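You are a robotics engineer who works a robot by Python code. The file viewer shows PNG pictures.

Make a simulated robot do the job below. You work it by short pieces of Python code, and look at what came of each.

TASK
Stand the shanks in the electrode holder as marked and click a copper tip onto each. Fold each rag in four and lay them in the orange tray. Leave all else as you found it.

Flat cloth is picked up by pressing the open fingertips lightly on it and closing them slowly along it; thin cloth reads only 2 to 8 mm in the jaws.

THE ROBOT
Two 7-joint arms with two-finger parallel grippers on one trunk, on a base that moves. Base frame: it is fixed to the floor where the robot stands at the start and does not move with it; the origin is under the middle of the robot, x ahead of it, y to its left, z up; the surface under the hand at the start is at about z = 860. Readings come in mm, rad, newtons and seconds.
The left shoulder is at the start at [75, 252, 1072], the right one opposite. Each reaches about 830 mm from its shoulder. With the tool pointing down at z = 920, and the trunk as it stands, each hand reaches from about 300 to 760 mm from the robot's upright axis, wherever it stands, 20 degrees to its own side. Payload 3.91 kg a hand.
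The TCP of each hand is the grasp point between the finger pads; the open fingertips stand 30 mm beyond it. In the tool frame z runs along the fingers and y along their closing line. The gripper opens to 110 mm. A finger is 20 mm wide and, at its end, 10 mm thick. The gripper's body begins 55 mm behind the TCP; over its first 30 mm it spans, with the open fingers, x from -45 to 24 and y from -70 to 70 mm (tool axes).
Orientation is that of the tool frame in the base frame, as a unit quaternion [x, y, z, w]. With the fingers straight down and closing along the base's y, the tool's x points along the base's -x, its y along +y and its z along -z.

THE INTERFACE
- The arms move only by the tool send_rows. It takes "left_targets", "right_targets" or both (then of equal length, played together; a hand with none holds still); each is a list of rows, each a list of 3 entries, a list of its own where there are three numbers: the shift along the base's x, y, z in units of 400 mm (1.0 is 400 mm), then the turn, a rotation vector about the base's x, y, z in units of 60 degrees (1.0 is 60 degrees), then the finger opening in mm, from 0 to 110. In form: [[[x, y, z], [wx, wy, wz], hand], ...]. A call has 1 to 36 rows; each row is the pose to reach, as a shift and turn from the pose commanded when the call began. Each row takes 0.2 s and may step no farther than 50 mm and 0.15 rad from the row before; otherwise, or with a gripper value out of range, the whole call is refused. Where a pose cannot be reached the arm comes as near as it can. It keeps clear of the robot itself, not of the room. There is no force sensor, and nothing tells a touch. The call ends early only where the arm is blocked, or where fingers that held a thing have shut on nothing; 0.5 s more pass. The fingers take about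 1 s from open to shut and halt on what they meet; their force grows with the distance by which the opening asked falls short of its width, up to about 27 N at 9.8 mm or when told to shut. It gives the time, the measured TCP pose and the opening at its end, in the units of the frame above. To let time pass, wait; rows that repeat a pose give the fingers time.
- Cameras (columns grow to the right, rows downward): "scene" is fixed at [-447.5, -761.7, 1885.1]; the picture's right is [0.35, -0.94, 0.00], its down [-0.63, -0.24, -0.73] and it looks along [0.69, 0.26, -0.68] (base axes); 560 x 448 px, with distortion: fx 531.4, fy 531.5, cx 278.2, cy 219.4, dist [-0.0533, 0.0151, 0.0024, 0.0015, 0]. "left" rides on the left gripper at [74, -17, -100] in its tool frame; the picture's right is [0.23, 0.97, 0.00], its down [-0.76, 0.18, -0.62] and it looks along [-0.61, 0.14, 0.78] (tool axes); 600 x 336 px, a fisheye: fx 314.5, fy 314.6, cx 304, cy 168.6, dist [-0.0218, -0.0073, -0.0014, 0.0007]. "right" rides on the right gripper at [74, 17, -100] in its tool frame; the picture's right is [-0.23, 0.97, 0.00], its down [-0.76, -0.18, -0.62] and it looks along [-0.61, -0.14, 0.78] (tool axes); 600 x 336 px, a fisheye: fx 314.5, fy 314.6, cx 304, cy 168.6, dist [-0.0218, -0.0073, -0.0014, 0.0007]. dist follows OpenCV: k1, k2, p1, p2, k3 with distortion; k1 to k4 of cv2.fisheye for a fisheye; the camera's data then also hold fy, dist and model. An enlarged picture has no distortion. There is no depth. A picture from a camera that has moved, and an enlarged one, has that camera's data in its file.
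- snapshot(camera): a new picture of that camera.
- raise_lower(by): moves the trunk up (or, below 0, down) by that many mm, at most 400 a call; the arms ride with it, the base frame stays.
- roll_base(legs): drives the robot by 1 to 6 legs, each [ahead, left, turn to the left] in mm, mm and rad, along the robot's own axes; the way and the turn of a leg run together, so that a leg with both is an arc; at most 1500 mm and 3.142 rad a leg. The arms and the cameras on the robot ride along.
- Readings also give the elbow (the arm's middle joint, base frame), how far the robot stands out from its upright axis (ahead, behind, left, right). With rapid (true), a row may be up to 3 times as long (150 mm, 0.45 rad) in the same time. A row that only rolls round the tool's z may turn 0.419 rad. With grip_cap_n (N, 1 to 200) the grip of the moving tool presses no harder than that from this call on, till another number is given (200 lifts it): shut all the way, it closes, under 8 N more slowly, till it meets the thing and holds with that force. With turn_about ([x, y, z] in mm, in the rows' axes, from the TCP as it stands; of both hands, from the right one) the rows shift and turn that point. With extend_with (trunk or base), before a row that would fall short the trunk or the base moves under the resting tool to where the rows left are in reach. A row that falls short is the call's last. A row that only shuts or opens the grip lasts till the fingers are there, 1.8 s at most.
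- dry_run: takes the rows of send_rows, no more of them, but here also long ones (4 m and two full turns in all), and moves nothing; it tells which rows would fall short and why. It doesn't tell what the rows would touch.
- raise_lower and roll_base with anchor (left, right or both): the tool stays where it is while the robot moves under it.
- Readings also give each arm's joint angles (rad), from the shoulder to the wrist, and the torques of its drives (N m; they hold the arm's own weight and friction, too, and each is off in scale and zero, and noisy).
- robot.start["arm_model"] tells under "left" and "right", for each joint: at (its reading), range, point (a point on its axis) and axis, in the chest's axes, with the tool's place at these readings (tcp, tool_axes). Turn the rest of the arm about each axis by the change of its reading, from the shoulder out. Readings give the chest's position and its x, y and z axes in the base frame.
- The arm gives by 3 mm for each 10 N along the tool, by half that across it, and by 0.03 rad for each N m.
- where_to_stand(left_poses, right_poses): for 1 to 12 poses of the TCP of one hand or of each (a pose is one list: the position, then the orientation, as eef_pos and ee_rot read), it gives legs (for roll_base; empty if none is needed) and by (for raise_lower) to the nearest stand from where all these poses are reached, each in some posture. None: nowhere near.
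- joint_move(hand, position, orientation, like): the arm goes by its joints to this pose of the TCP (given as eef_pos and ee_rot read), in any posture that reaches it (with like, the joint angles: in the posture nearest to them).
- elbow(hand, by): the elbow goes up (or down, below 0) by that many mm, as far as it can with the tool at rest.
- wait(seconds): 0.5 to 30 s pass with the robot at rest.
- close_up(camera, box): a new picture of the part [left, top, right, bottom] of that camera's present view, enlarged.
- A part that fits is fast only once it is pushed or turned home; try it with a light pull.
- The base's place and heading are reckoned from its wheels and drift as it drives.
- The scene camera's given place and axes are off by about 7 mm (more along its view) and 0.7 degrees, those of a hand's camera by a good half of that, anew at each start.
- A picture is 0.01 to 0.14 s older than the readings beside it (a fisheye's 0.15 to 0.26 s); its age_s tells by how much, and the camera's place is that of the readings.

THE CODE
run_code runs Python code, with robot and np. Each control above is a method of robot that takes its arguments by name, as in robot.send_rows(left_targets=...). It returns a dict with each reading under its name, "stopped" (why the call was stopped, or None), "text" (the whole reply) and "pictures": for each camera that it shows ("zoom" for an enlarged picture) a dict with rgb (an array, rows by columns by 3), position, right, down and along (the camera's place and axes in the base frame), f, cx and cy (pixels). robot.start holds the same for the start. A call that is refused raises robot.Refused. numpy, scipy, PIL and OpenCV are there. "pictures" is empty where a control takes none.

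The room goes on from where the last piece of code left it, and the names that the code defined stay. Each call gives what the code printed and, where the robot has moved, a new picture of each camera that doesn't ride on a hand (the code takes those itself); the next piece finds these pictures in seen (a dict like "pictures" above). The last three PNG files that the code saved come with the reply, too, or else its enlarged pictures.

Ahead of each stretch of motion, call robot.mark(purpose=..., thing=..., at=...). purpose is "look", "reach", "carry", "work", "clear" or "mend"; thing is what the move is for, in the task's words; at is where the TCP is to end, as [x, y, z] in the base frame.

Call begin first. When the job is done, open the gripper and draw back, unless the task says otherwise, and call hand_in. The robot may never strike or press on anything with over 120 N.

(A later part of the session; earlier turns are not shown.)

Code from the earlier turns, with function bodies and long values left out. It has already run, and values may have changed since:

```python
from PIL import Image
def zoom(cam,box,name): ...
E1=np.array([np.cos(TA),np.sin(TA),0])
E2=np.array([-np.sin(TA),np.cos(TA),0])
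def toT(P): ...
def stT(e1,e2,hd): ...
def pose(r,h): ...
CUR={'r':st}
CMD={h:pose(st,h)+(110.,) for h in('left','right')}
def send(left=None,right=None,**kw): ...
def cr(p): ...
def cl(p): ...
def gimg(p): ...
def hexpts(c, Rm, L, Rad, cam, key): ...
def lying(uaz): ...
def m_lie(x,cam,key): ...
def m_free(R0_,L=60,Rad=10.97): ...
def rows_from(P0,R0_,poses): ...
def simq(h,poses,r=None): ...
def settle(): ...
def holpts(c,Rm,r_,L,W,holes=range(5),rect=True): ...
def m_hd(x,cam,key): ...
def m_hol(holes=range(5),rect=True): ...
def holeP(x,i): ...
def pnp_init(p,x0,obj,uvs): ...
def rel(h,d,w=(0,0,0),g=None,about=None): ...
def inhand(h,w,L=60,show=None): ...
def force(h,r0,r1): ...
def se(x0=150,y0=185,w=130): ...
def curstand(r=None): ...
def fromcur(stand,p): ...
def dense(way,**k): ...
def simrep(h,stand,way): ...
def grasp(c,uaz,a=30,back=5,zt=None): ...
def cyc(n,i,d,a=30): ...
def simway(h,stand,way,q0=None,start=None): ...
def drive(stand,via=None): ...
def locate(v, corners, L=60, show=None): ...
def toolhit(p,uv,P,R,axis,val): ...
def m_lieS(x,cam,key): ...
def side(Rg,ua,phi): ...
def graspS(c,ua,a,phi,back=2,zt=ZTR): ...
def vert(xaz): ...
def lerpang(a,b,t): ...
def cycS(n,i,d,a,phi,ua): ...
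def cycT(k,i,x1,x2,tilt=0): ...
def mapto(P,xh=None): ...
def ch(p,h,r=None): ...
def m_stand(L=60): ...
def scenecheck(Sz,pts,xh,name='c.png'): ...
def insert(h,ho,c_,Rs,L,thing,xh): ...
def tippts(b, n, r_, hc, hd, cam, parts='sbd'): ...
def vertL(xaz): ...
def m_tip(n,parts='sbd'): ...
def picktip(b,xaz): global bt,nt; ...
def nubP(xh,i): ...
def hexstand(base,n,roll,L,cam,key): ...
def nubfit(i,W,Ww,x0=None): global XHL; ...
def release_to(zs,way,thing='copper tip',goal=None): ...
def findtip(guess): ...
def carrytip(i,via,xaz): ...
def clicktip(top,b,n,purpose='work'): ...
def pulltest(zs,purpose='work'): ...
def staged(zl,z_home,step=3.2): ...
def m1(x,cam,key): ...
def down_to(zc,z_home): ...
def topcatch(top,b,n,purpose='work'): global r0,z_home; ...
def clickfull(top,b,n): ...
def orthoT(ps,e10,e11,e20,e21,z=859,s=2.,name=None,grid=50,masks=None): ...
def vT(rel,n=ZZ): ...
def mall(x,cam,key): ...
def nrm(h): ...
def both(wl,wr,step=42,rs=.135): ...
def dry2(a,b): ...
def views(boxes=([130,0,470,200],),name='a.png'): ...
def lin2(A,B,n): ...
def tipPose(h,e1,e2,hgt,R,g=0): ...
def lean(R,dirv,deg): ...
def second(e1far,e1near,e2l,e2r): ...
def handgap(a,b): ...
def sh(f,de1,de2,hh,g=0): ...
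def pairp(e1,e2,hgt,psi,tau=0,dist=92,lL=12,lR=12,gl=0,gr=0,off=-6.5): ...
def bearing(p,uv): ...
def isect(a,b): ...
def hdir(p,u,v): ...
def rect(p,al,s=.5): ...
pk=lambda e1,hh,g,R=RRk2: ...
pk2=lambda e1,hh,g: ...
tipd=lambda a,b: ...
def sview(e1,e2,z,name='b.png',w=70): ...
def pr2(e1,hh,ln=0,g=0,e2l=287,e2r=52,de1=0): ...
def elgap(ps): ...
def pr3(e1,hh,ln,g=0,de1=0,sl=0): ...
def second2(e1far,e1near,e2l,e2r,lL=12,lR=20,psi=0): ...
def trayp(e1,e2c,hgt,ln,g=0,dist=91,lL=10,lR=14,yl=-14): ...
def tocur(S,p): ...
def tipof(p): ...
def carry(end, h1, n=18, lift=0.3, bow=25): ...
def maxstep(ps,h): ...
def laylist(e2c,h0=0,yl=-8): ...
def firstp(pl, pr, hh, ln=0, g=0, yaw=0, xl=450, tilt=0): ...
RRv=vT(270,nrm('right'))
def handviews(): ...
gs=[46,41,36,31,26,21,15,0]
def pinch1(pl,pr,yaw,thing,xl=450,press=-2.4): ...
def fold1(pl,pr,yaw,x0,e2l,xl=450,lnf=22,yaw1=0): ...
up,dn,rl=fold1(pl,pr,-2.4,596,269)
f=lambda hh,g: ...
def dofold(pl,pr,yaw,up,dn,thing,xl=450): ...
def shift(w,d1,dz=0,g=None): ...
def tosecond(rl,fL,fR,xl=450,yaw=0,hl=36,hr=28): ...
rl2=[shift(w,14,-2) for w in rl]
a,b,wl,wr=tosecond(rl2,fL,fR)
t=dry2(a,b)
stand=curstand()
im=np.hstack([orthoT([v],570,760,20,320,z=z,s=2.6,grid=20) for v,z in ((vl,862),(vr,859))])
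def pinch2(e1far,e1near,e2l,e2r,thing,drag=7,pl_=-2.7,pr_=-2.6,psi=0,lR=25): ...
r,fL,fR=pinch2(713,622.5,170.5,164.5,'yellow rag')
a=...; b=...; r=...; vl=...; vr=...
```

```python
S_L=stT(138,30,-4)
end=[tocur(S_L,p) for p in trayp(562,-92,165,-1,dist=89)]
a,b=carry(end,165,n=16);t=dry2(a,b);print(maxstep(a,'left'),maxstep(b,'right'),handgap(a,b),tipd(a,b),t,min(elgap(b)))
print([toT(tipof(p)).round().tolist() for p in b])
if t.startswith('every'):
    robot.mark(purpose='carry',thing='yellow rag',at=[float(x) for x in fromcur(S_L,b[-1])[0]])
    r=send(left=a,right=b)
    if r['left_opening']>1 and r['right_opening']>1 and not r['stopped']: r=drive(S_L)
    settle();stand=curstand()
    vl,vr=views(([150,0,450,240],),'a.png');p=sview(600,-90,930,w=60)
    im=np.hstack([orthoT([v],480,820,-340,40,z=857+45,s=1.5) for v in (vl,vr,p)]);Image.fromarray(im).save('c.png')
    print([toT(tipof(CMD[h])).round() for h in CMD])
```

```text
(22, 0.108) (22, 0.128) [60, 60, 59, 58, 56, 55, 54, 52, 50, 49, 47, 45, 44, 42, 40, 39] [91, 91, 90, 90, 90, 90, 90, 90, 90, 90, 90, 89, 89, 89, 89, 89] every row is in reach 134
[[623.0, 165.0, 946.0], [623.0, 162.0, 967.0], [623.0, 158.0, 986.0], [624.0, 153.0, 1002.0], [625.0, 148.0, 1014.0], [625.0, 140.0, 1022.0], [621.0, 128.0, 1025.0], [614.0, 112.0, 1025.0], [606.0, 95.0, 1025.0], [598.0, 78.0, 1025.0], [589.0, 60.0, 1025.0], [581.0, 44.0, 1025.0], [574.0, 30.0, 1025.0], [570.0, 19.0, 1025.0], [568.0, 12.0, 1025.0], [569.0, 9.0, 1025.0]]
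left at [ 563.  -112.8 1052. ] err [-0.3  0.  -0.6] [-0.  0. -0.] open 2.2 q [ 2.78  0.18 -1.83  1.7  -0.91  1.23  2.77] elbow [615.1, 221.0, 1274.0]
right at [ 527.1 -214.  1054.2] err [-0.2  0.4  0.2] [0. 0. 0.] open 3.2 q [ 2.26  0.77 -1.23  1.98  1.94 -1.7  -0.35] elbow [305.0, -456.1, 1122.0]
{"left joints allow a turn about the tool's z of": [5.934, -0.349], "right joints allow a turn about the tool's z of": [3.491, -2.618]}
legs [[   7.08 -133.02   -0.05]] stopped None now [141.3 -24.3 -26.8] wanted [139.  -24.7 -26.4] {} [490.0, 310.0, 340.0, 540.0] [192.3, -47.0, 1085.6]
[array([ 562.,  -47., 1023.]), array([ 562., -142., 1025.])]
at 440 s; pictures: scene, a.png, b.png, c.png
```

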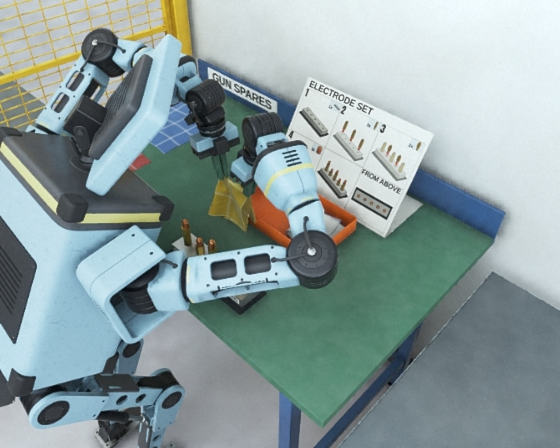

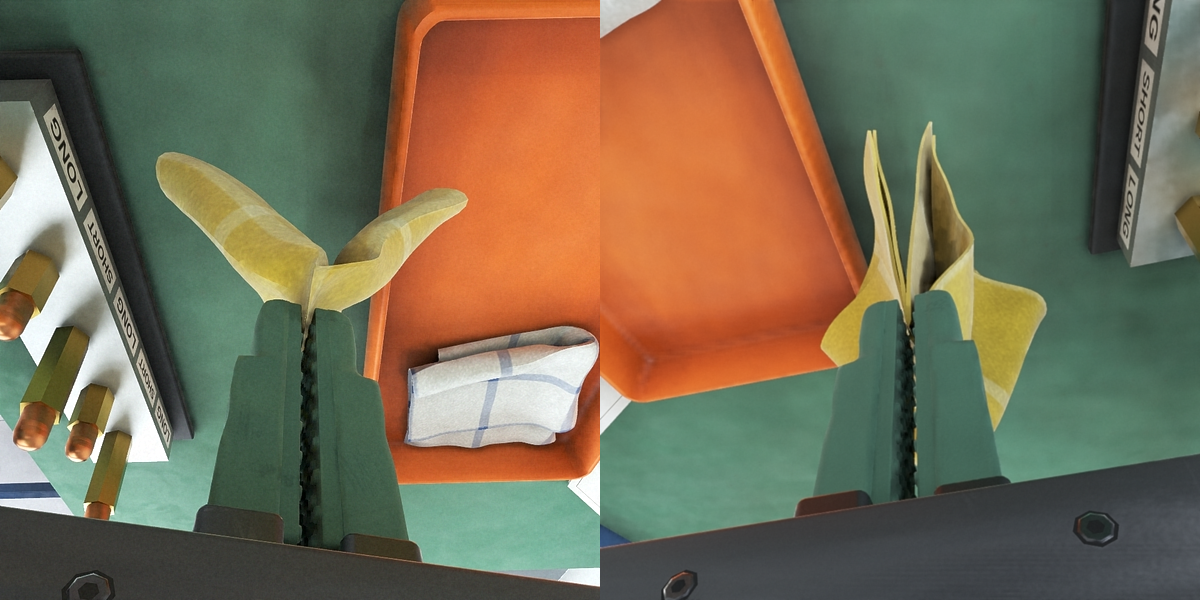

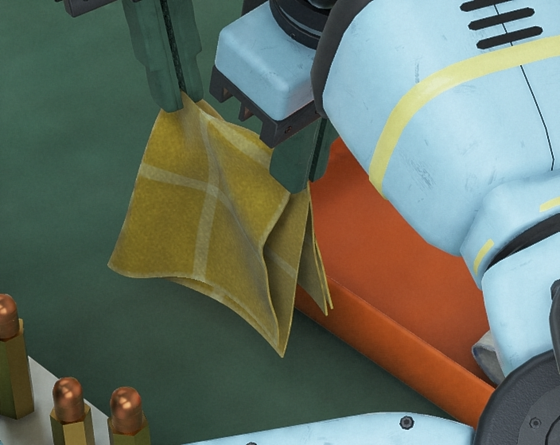

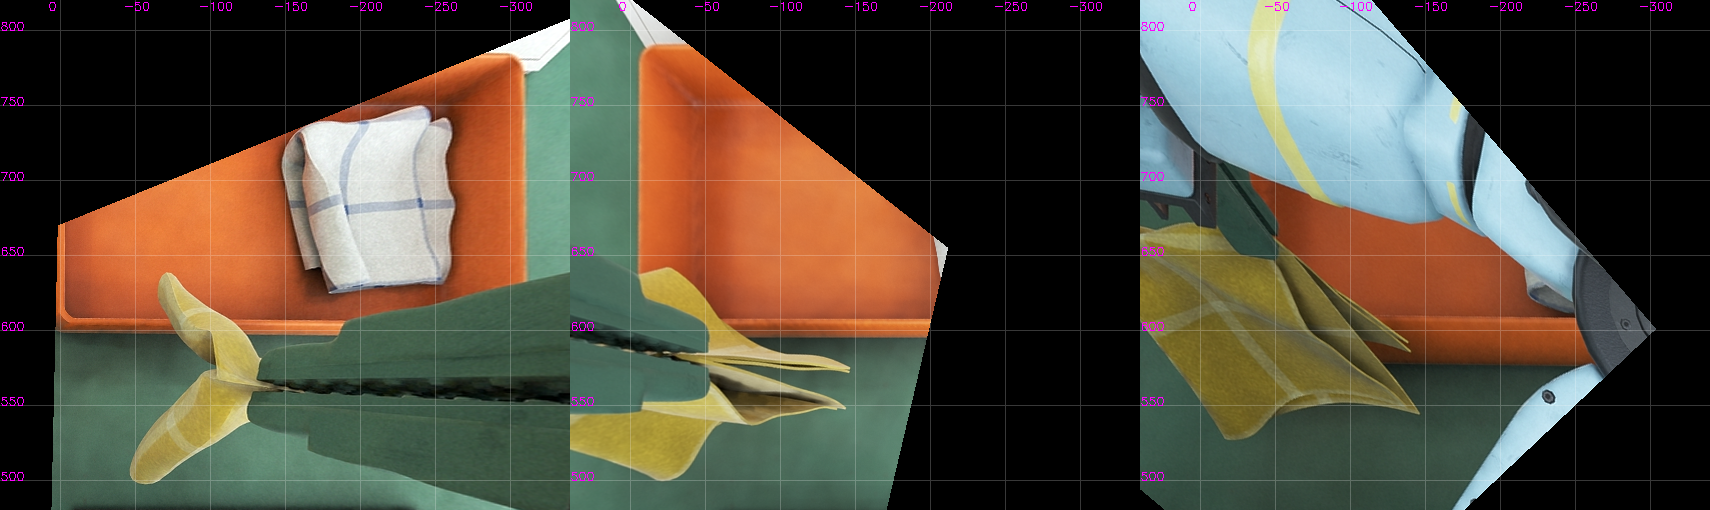

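```python
def lay(e2c,thing,d1=0,h0=0,start=533,dist=89):
    W=[trayp(e+d1,e2c,h,ln,dist=dist) for e,h,ln in [(start+3,142,2),(start+5,119,3),(578,112,3),(626,102,4),(668,86+h0*.3,5),(701,61+h0*.7,7),(727,37+h0,9),(746,17+h0,11)]]
    a,b=both([w[0] for w in W],[w[1] for w in W],step=20,rs=.12);t=dry2(a,b);print(len(a),t,min(elgap(a)),min(elgap(b)))
    if t.startswith('every'):
        robot.mark(purpose='carry',thing=thing,at=[float(x) for x in b[-1][0]])
        return send(left=a,right=b)
e2c=-84
r=lay(e2c,'yellow rag',d1=-3);settle()
vl,vr=views(([60,0,460,240],[160,0,560,240]),'a.png');p=sview(680,-90,880,w=60)
```

```text
16 every row is in reach 81 79
left at [ 677.1 -320.4  904.8] err [-1.5 -1.4  0.8] [-0.  0. -0.] open 2.2 q [ 2.26 -0.1  -1.92  0.67 -0.92  1.49  2.11] elbow [583.8, -31.8, 1109.9]
right at [ 636.7 -419.2  906.6] err [-0.8 -0.6  1.2] [ 0.01 -0.    0.  ] open 3.6 q [ 2.07  0.34 -1.4   0.99  1.76 -1.69 -0.95] elbow [346.1, -500.9, 1061.1]
{"left joints allow a turn about the tool's z of": [5.061, -0.873], "right joints allow a turn about the tool's z of": [4.014, -1.92]}
at 444 s; pictures: scene, a.png, b.png
```

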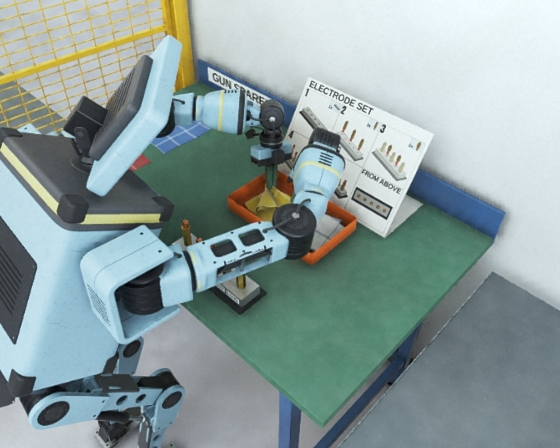

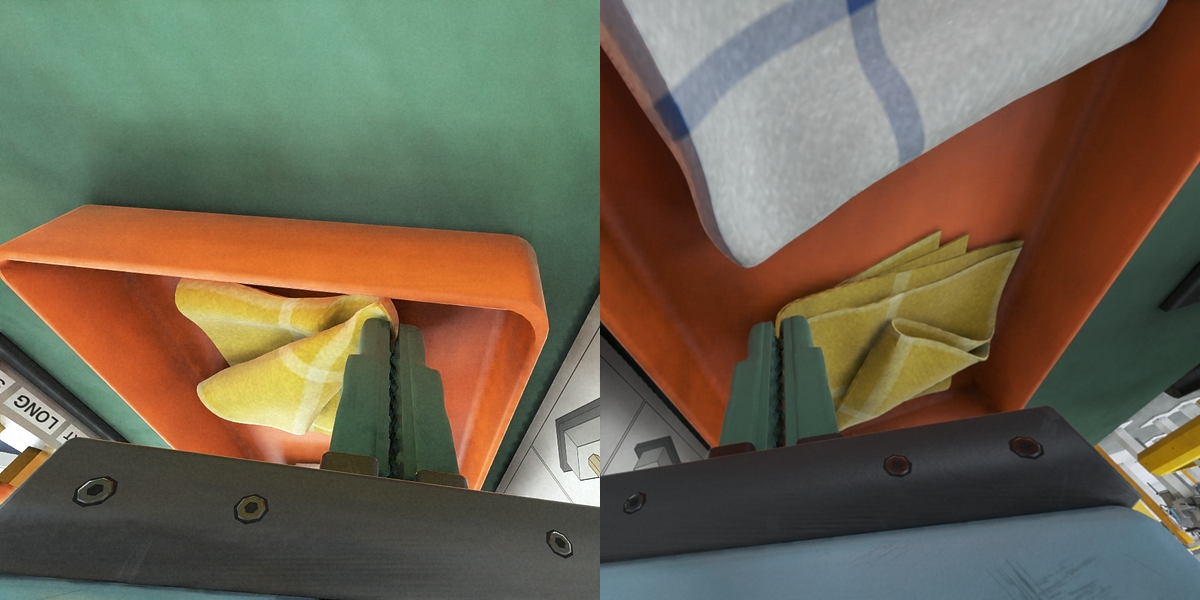

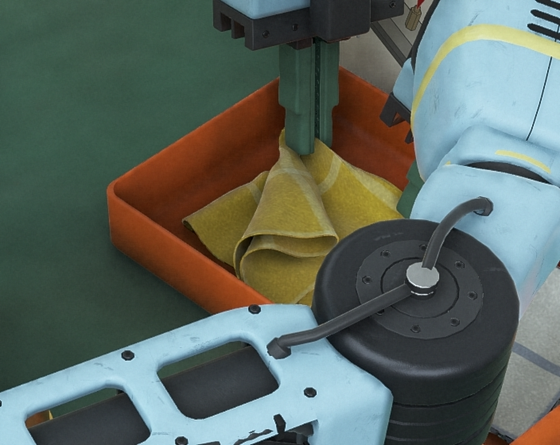

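```python
W=[trayp(e-3,e2c,h,ln,g,dist=89) for e,h,ln,g in [(746,18,11,20),(746,18,11,20),(750,38,10,24),(744,68,6,28)]]
wl=[w[0] for w in W[2:]]+[tipPose('left',700,-60,88,vT(440,nrm('left')),36),tipPose('left',665,-80,75,vT(440,nrm('left')),36)]
wr=[w[1] for w in W[2:]]+[tipPose('right',715,-190,100,lean(RRv,-E2,8),36),tipPose('right',690,-225,110,lean(RRv,-E2,4),40)]
a,b=both(wl,wr,step=30);a=[w[0] for w in W[:2]]+a;b=[w[1] for w in W[:2]]+b;print(handgap(a,b))
robot.mark(purpose='mend',thing='yellow rag',at=[float(x) for x in a[-1][0]])
r=send(left=a,right=b);settle()
vl,vr=views(([150,0,470,220],[150,0,470,260]),'a.png');p=sview(680,-90,880,w=50)
im=np.hstack([orthoT([v],590,800,-180,20,z=875,s=2.6,grid=20) for v in (vl,vr,p)]);Image.fromarray(im).save('c.png')
```

```text
[39, 39, 39, 40, 42, 45, 48, 53, 56]
left at [ 584.5 -328.7  962.8] err [-0.3 -1.5 -0.2] [ 0.  0. -0.] open 36.4 q [ 2.52 -0.12 -1.97  1.13 -1.    1.39  2.58] elbow [561.9, -27.0, 1197.0]
right at [ 551.  -473.5  999.2] err [-1.  -1.1 -0.6] [ 0.  0. -0.] open 39.2 q [ 2.21  0.67 -1.37  1.5   1.68 -1.78 -0.78] elbow [261.3, -569.1, 1109.1]
{"left joints allow a turn about the tool's z of": [5.585, -0.524], "right joints allow a turn about the tool's z of": [3.84, -2.094]}
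at 447 s; pictures: scene, a.png, b.png, c.png
```

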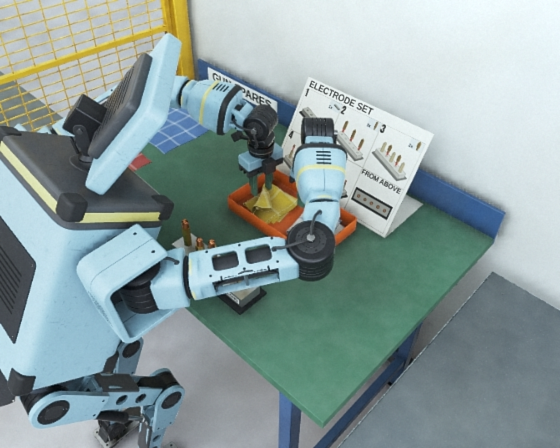

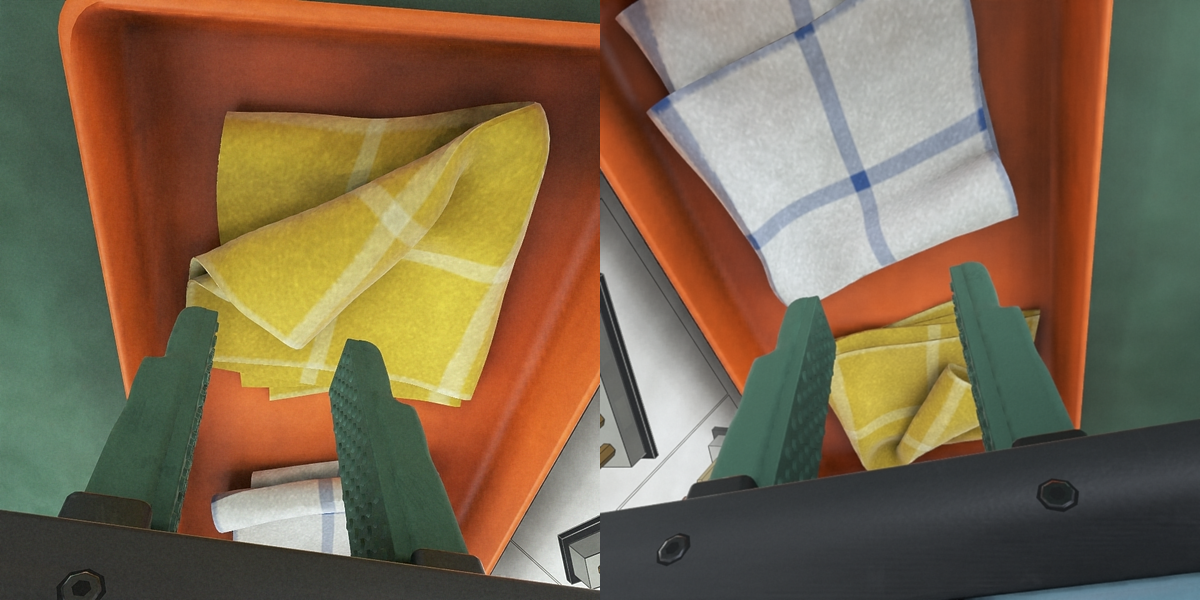

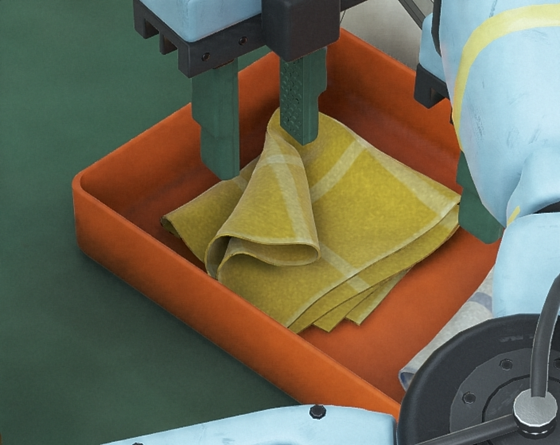

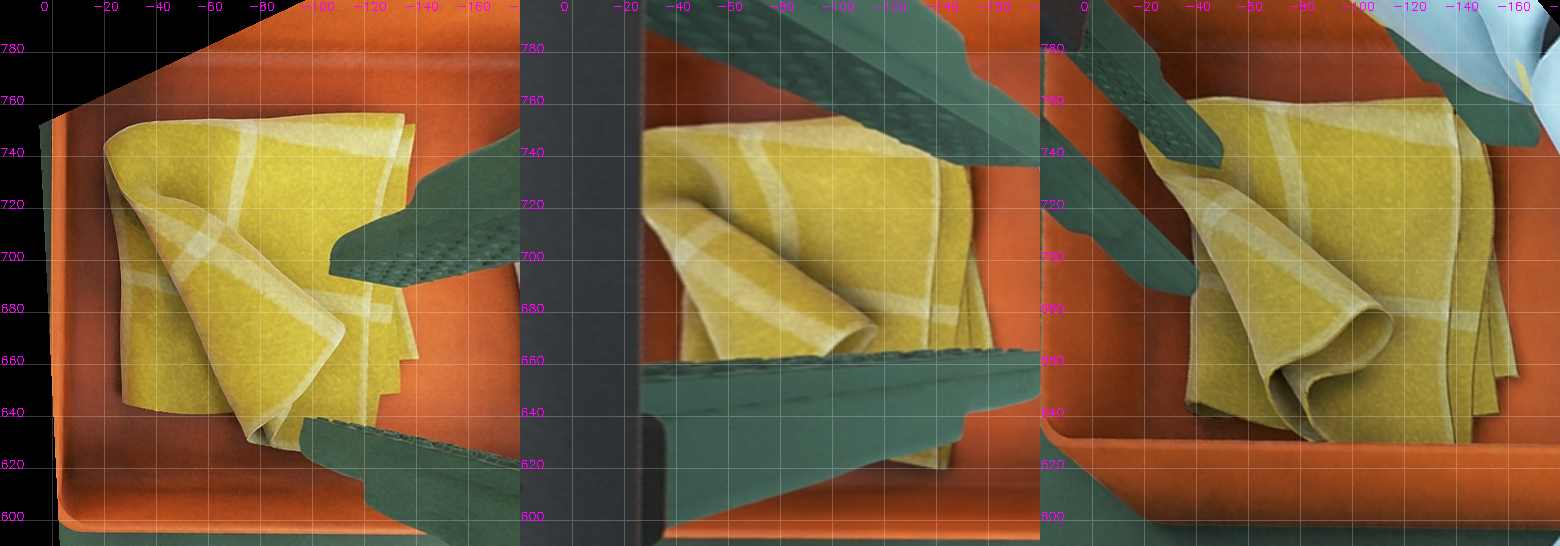

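```python
RLs=lean(vT(450,nrm('left')),E2,3)
wl=[tipPose('left',680,-118,55,lean(vT(446,nrm('left')),E2,5),24),tipPose('left',683,-132,24,lean(RLs,E2,3),20)]
wr=[tipPose('right',700,-262,120,lean(RRv,-E2,8),44)]
a,b=both(wl,wr,step=24)
st_=[tipPose('left',683,-130,15,lean(RLs,E2,3),20)]+[tipPose('left',683-33*t,-130+95*t,14.5+2*t,RLs,20) for t in np.linspace(.1,1,9)]+[tipPose('left',651,-33,40,RLs,20),tipPose('left',665,-45,85,vT(446,nrm('left')),30)]
a=a+st_;b=b+[b[-1]]*len(st_);t=dry2(a,b);print(min(handgap(a,b)),t)
if t.startswith('every') and min(handgap(a,b))>30:
    robot.mark(purpose='mend',thing='yellow rag',at=[float(x) for x in st_[-3][0]])
    r=send(left=a,right=b);settle()
    vl,vr=views(([150,0,470,220],[150,0,470,260]),'a.png');p=sview(680,-90,880,w=50)
    im=np.hstack([orthoT([v],590,800,-180,20,z=869,s=2.6,grid=20) for v in (vl,vr,p)]);Image.fromarray(im).save('c.png')
```

```text
57 every row is in reach
left at [ 597.8 -295.4  973.5] err [-0.3 -0.6  0.5] [0.   0.01 0.  ] open 29.5 q [ 2.47  0.03 -1.81  1.26 -1.16  1.48  2.75] elbow [593.1, 9.9, 1183.1]
right at [ 546.2 -513.3 1009.2] err [-0.2 -0.9 -0.4] [-0.  0. -0.] open 45.0 q [ 2.22  0.72 -1.37  1.41  1.72 -1.78 -0.92] elbow [244.1, -577.9, 1109.9]
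{"left joints allow a turn about the tool's z of": [5.76, -0.524], "right joints allow a turn about the tool's z of": [3.84, -2.094]}
at 452 s; pictures: scene, a.png, b.png, c.png
```

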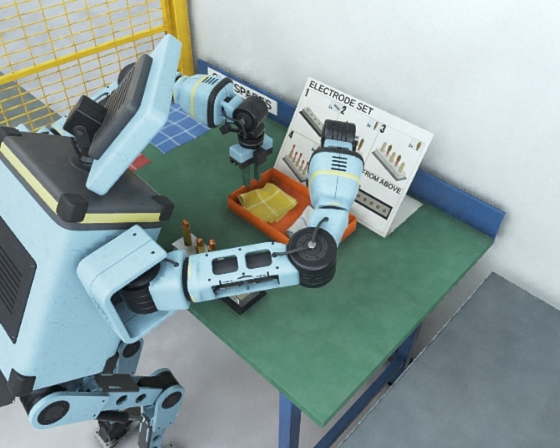

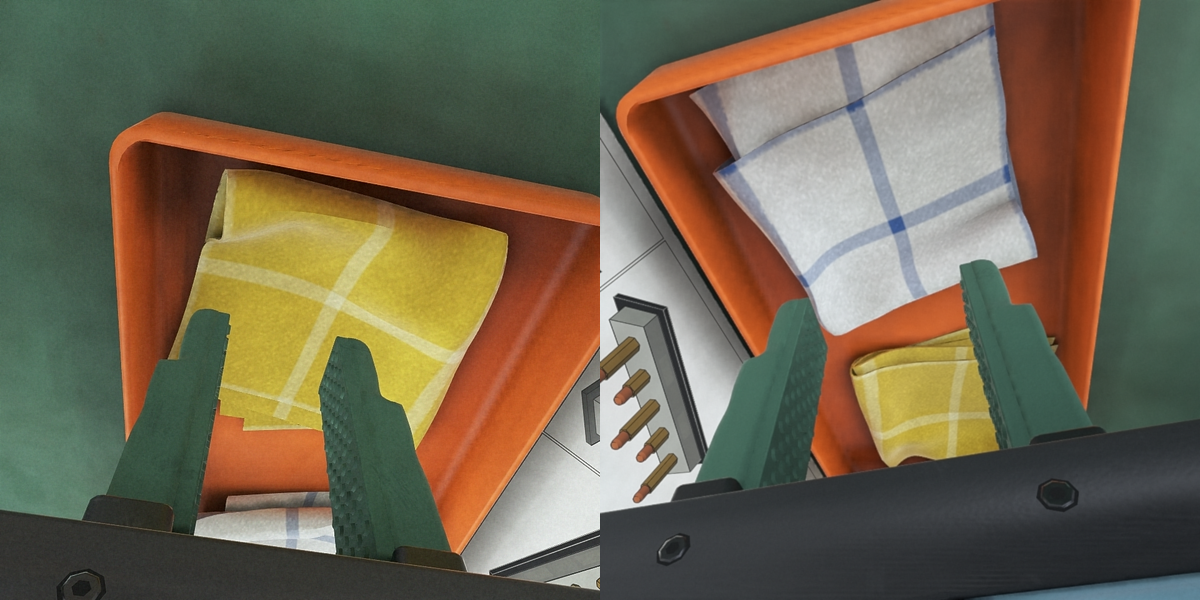

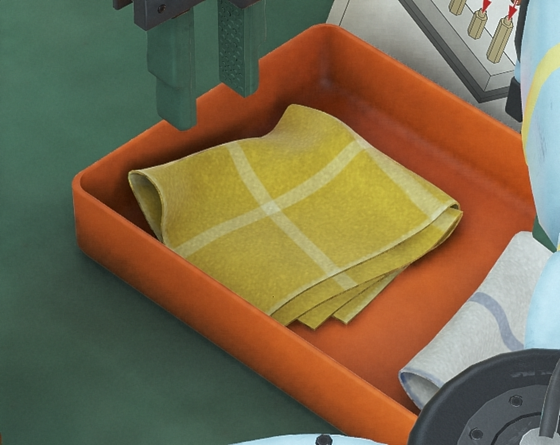

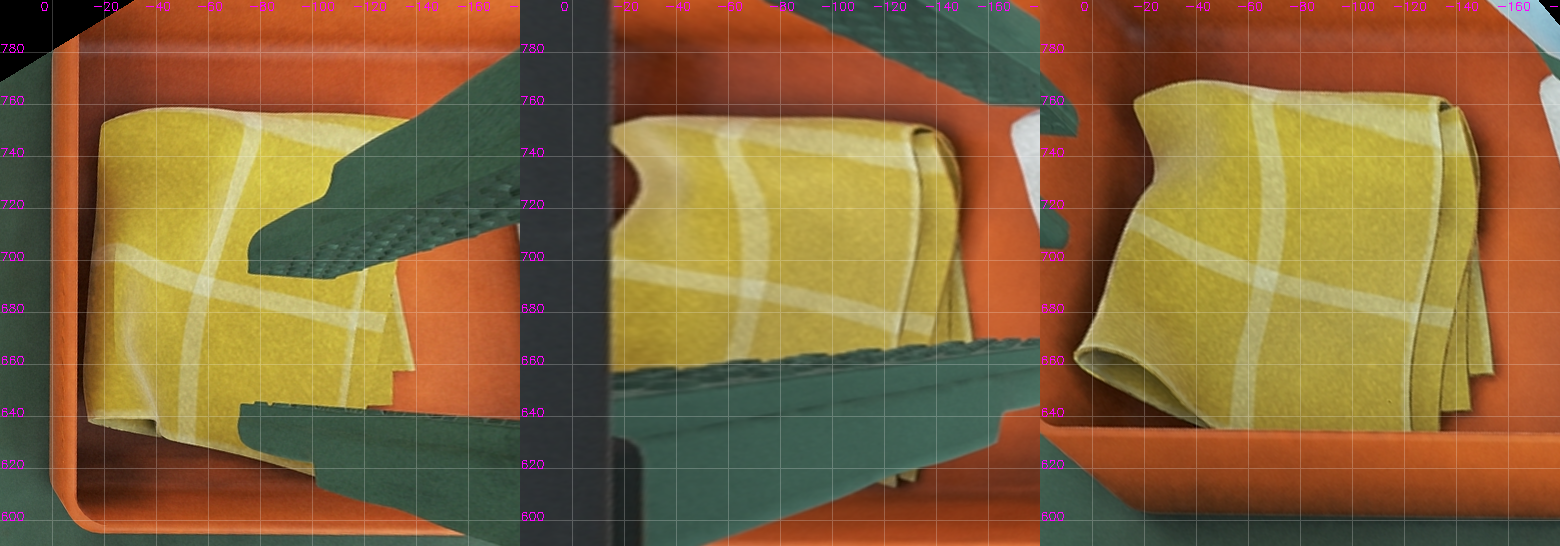

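```python
RRl=lean(RRv,-E2,25);ol=10*np.sin(np.radians(25))
ps_=lambda e1,e2,hh: tipPose('right',e1,e2,hh+ol,RRl,12)
wl=[tipPose('left',720,50,120,vT(447,nrm('left')),46)]
wr=[tipPose('right',685,-190,85,lean(RRv,-E2,17),24),ps_(672,-126,22)]
a,b=both(wl,wr,step=32);t=dry2(a,b);print(handgap(a,b),t)
robot.mark(purpose='mend',thing='yellow rag',at=[float(x) for x in ps_(700,-132,5)[0]])
r0=send(left=a,right=b)
for hh in (6.5,4.5,3):
    r=send(right=([ps_(672,-126,12)] if hh>6 else [])+[ps_(672,-126,hh)]);F=force('right',r0,r)[0];print(hh,F)
    if F[2]<-1.2 or pose(r,'right')[0][2]-CMD['right'][0][2]>1.3: break
vr=ch(zoom('right',[200,20,420,180],'a.png'),'right');p=sview(680,-90,880,w=50)
```

```text
[134, 128, 125, 127, 135, 142, 148] every row is in reach
left at [ 684.5 -228.7 1008.6] err [-0.6 -0.8  0.6] [0. 0. 0.] open 45.7 q [ 2.5   0.22 -1.81  1.24 -1.17  1.57  2.56] elbow [616.9, 70.0, 1192.0]
right at [ 568.1 -385.3  913.1] err [-0.9 -1.5 -0.2] [-0.  0. -0.] open 11.2 q [ 1.96  0.68 -1.32  1.65  1.74 -1.4  -0.71] elbow [254.9, -572.0, 1039.9]
{"left joints allow a turn about the tool's z of": [5.585, -0.698], "right joints allow a turn about the tool's z of": [4.189, -2.269]}
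right at [ 568.4 -385.2  897.6] err [-0.6 -1.4 -0.2] [-0.  0. -0.] open 11.2 q [ 1.93  0.68 -1.32  1.65  1.72 -1.38 -0.72] elbow [254.0, -570.9, 1032.2]
{"right joints allow a turn about the tool's z of": [4.189, -2.269]}
6.5 [ 0.73 -0.32 -0.75]
right at [ 568.4 -385.1  896.5] err [-0.6 -1.3  0.7] [-0.  0. -0.] open 11.2 q [ 1.93  0.68 -1.33  1.65  1.72 -1.38 -0.72] elbow [254.0, -570.9, 1032.2]
{"right joints allow a turn about the tool's z of": [4.189, -2.269]}
4.5 [ 0.25 -0.32 -2.22]
at 455 s; pictures: scene, a.png, b.png
```

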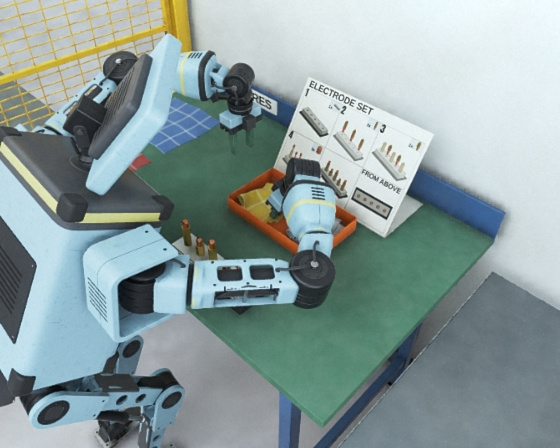

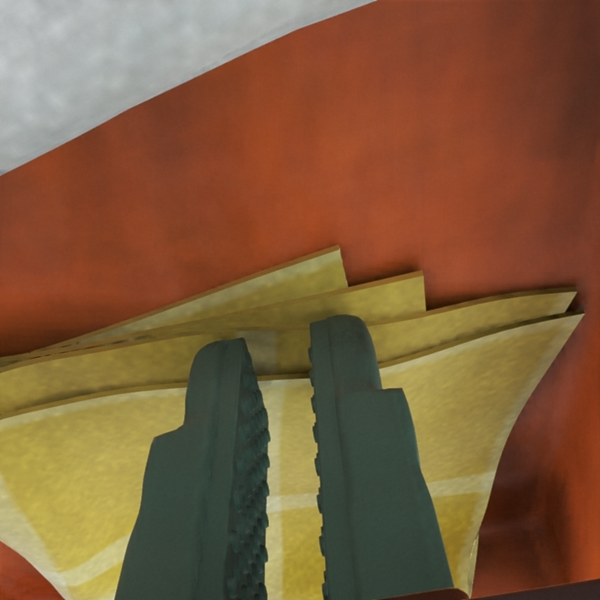

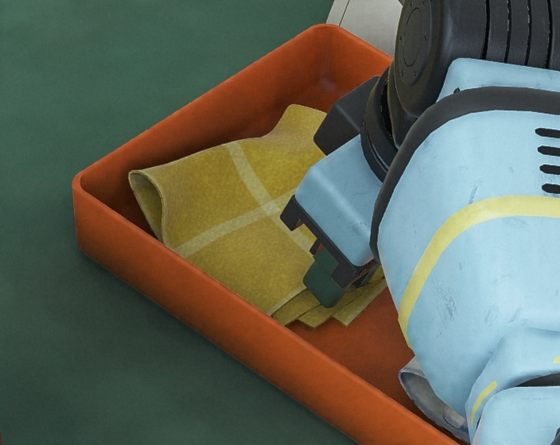

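```python
r=send(right=[ps_(672+30*t,-126-4*t,4.6) for t in (.25,.5,.75,1)]+[ps_(702,-130,12),tipPose('right',703,-134,50,lean(RRv,-E2,19),20),tipPose('right',708,-140,85,lean(RRv,-E2,12),30),tipPose('right',715,-148,112,lean(RRv,-E2,5),40)]);settle()
vl,vr=views(([200,20,470,220],[170,0,470,220]),'a.png');p=sview(680,-90,880,w=50)
im=np.hstack([orthoT([v],590,800,-180,20,z=867,s=2.6,grid=20) for v in (vl,vr,p)]);Image.fromarray(im).save('c.png')
```

```text
right at [ 603. -412. 1002.] err [-1.2 -0.8  0.2] [-0.  0. -0.] open 40.3 q [ 2.25  0.46 -1.41  1.35  1.7  -1.75 -0.73] elbow [316.0, -527.1, 1118.9]
{"right joints allow a turn about the tool's z of": [3.665, -2.269]}
at 457 s; pictures: scene, a.png, b.png, c.png
```

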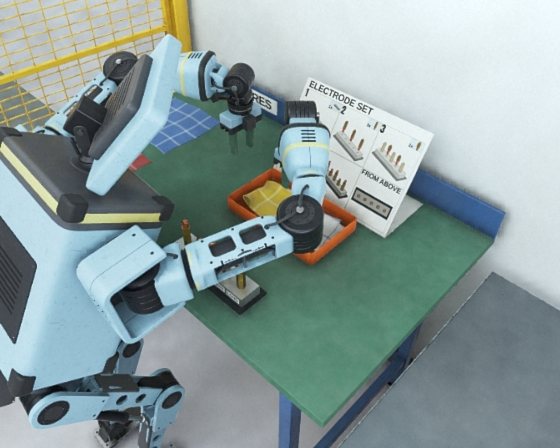

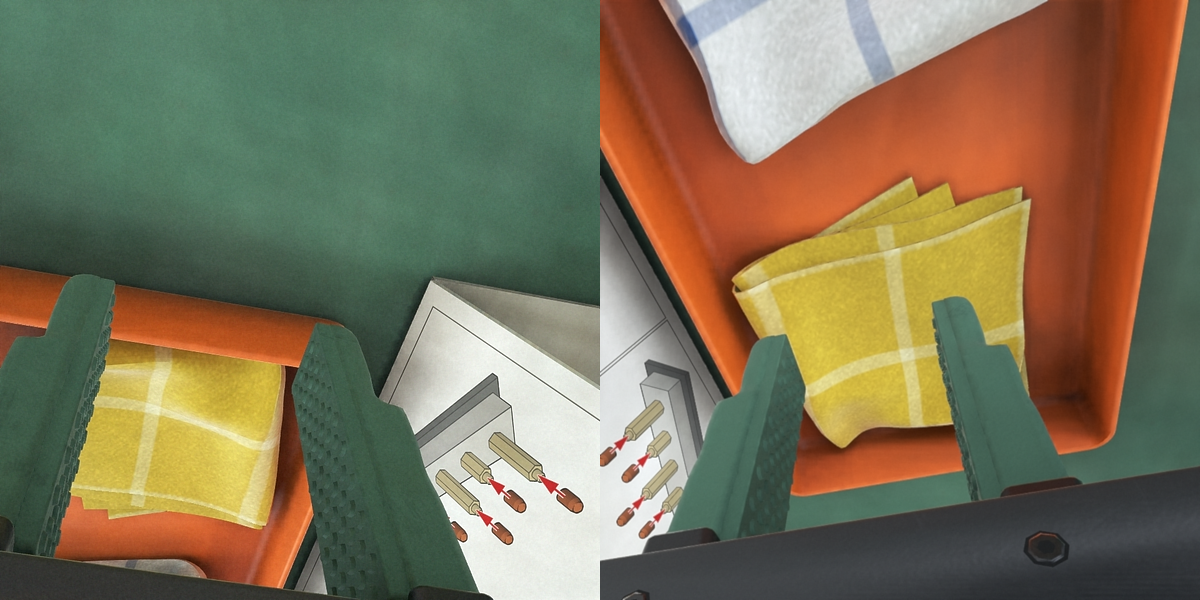

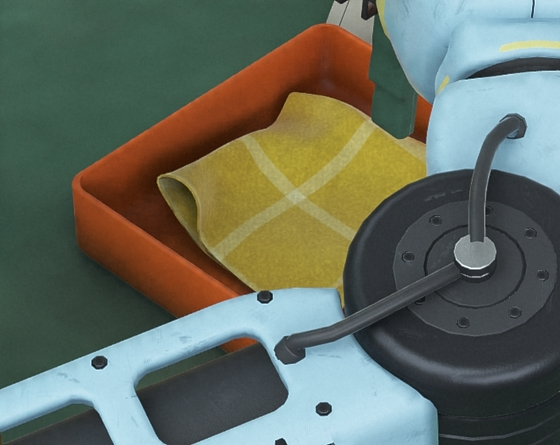

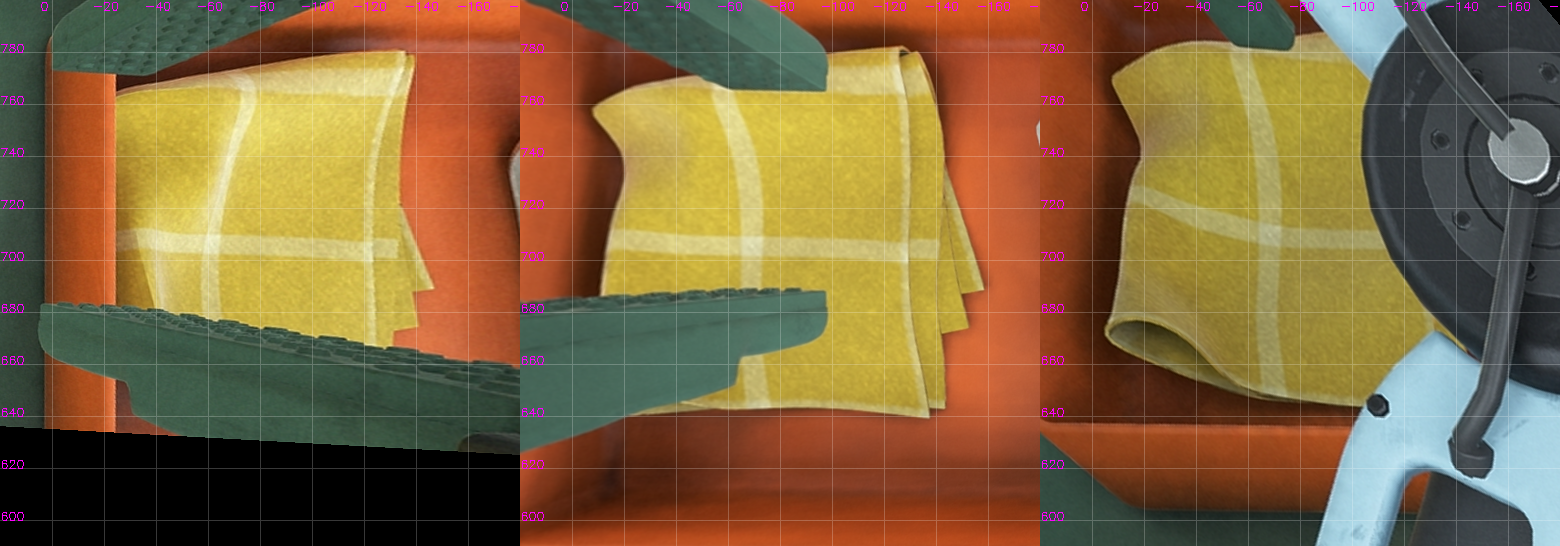

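```python
RLh=lean(vT(446,nrm('left')),E2,14);ol2=10*np.sin(np.radians(14))
ph=lambda hh: tipPose('left',641,-78,hh+ol2,RLh,0)
pq=lambda e1,hh: tipPose('right',e1,-140,hh+ol,RRl,0)
wl=[tipPose('left',668,-40,85,lean(vT(446,nrm('left')),E2,9),16),ph(18)]
wr=[tipPose('right',708,-144,65,lean(RRv,-E2,18),16),pq(703,18)]
a,b=both(wl,wr,step=32);t=dry2(a,b);print(handgap(a,b),handgap([ph(2)],[pq(670,3)]),t)
if t.startswith('every') and min(handgap(a,b))>25:
    robot.mark(purpose='mend',thing='yellow rag',at=[float(x) for x in pq(670,3)[0]])
    r0=send(left=a,right=b)
    r=send(left=[ph(8),ph(1.5)],right=[pq(703,9),pq(703,3.2)]);print(force('left',r0,r)[0],force('right',r0,r)[0])
    vl,vr=views(([180,20,420,200],[200,20,420,180]),'a.png')
```

```text
[104, 87, 71, 57, 48, 44, 44] [33] every row is in reach
left at [ 565.6 -310.5  908.1] err [-0.5 -1.   0.5] [-0.    0.   -0.01] open 0.0 q [ 2.34  0.12 -1.8   1.48 -1.28  1.16  2.86] elbow [618.0, 33.0, 1140.0]
right at [ 591.9 -409.2  909.3] err [-0.4 -0.6 -0. ] [-0.01  0.    0.  ] open 0.0 q [ 1.98  0.64 -1.33  1.5   1.76 -1.42 -0.82] elbow [268.0, -564.9, 1041.1]
{"left joints allow a turn about the tool's z of": [5.76, -0.175], "right joints allow a turn about the tool's z of": [3.84, -2.094]}
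left at [ 565.3 -310.6  893.6] err [-0.8 -1.1  2.5] [-0.  0. -0.] open 0.0 q [ 2.31  0.12 -1.81  1.48 -1.3   1.14  2.87] elbow [619.2, 32.1, 1132.0]
right at [ 591.3 -408.9  894.7] err [-1.  -0.3  0.2] [-0.01  0.    0.  ] open 0.0 q [ 1.95  0.64 -1.33  1.5   1.74 -1.4  -0.82] elbow [266.9, -563.9, 1034.0]
{"left joints allow a turn about the tool's z of": [5.76, -0.175], "right joints allow a turn about the tool's z of": [3.84, -2.094]}
[ 0.09 -0.32 -6.17] [0.31 0.48 0.27]
at 460 s; pictures: scene, a.png
```

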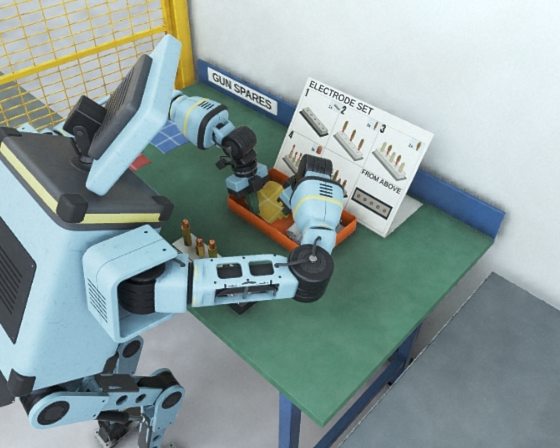

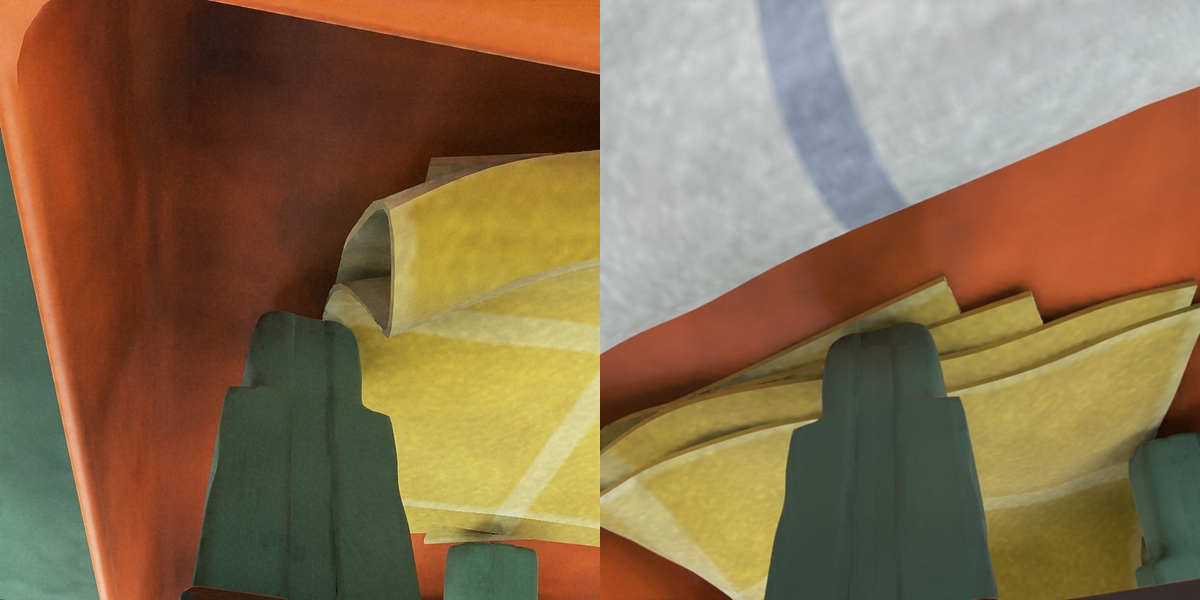

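```python
r=send(right=[pq(703,1.4)]);F=force('right',r0,r)[0];print(F)
hq=1.4 if (F[2]<-1.2 or pose(r,'right')[0][2]-CMD['right'][0][2]>1.2) else 0.3
r=send(right=[pq(703-33*t,hq) for t in (0,.25,.5,.75,1)]);print(force('right',r0,r)[0])
vl,vr=views(([180,20,420,200],[200,20,420,180]),'a.png')
```

```text
right at [ 591.4 -409.4  894.3] err [-0.9 -0.8  1.6] [-0.01 -0.    0.  ] open 0.0 q [ 1.95  0.64 -1.33  1.5   1.74 -1.4  -0.83] elbow [265.8, -564.1, 1032.9]
{"right joints allow a turn about the tool's z of": [3.84, -2.094]}
[ 0.73 -0.65 -2.39]
right at [ 561.1 -397.5  894.2] err [-0.7 -1.5  1.5] [-0. -0. -0.] open 0.0 q [ 1.94  0.72 -1.34  1.66  1.74 -1.36 -0.75] elbow [243.1, -577.0, 1034.0]
{"right joints allow a turn about the tool's z of": [3.84, -2.269]}
[-1.61  0.87 -3.9 ]
at 462 s; pictures: scene, a.png
```

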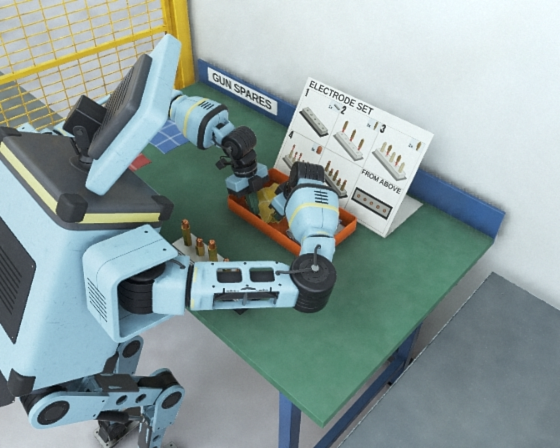

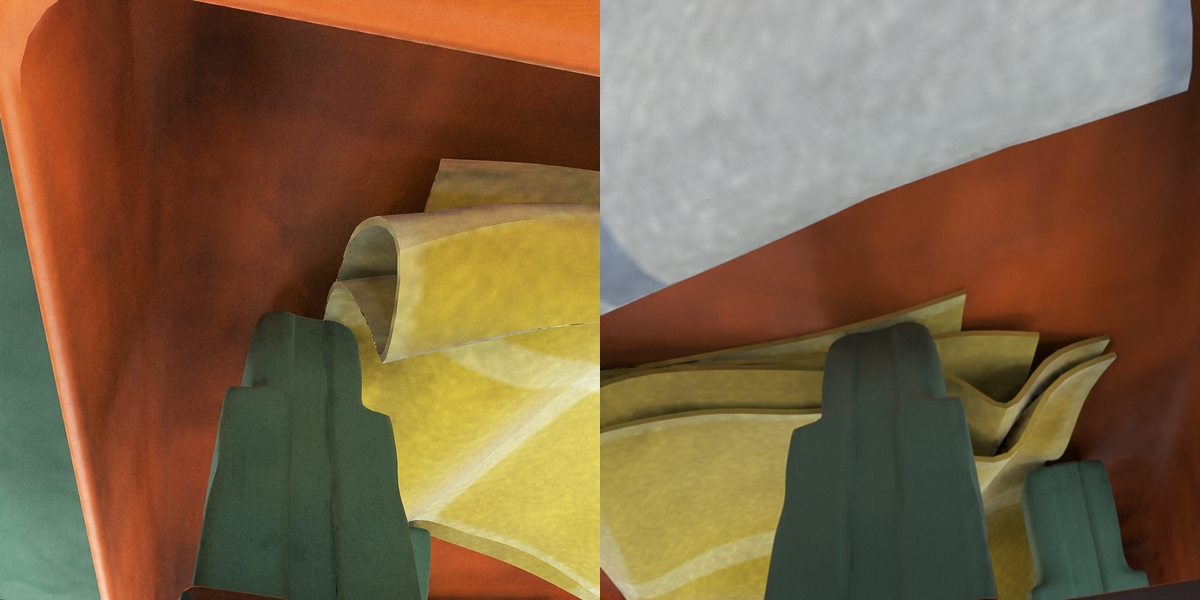

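```python
r=send(right=[tipPose('right',670,-146,14+ol,RRl,0),tipPose('right',674,-156,40,RRl,0),tipPose('right',680,-165,62,lean(RRv,-E2,20),0)]);settle()
vl,vr=views(([180,20,460,220],[170,0,470,220]),'a.png');p=sview(680,-90,880,w=50)
im=np.hstack([orthoT([v],590,800,-180,20,z=867,s=2.6,grid=20) for v in (vl,vr,p)]);Image.fromarray(im).save('c.png')
```

```text
right at [ 561.7 -421.4  949.6] err [-0.8 -0.7 -0.5] [ 0.  0. -0.] open 0.0 q [ 2.05  0.7  -1.32  1.59  1.77 -1.54 -0.74] elbow [252.1, -575.1, 1065.0]
{"right joints allow a turn about the tool's z of": [3.84, -2.269]}
at 464 s; pictures: scene, a.png, b.png, c.png
```

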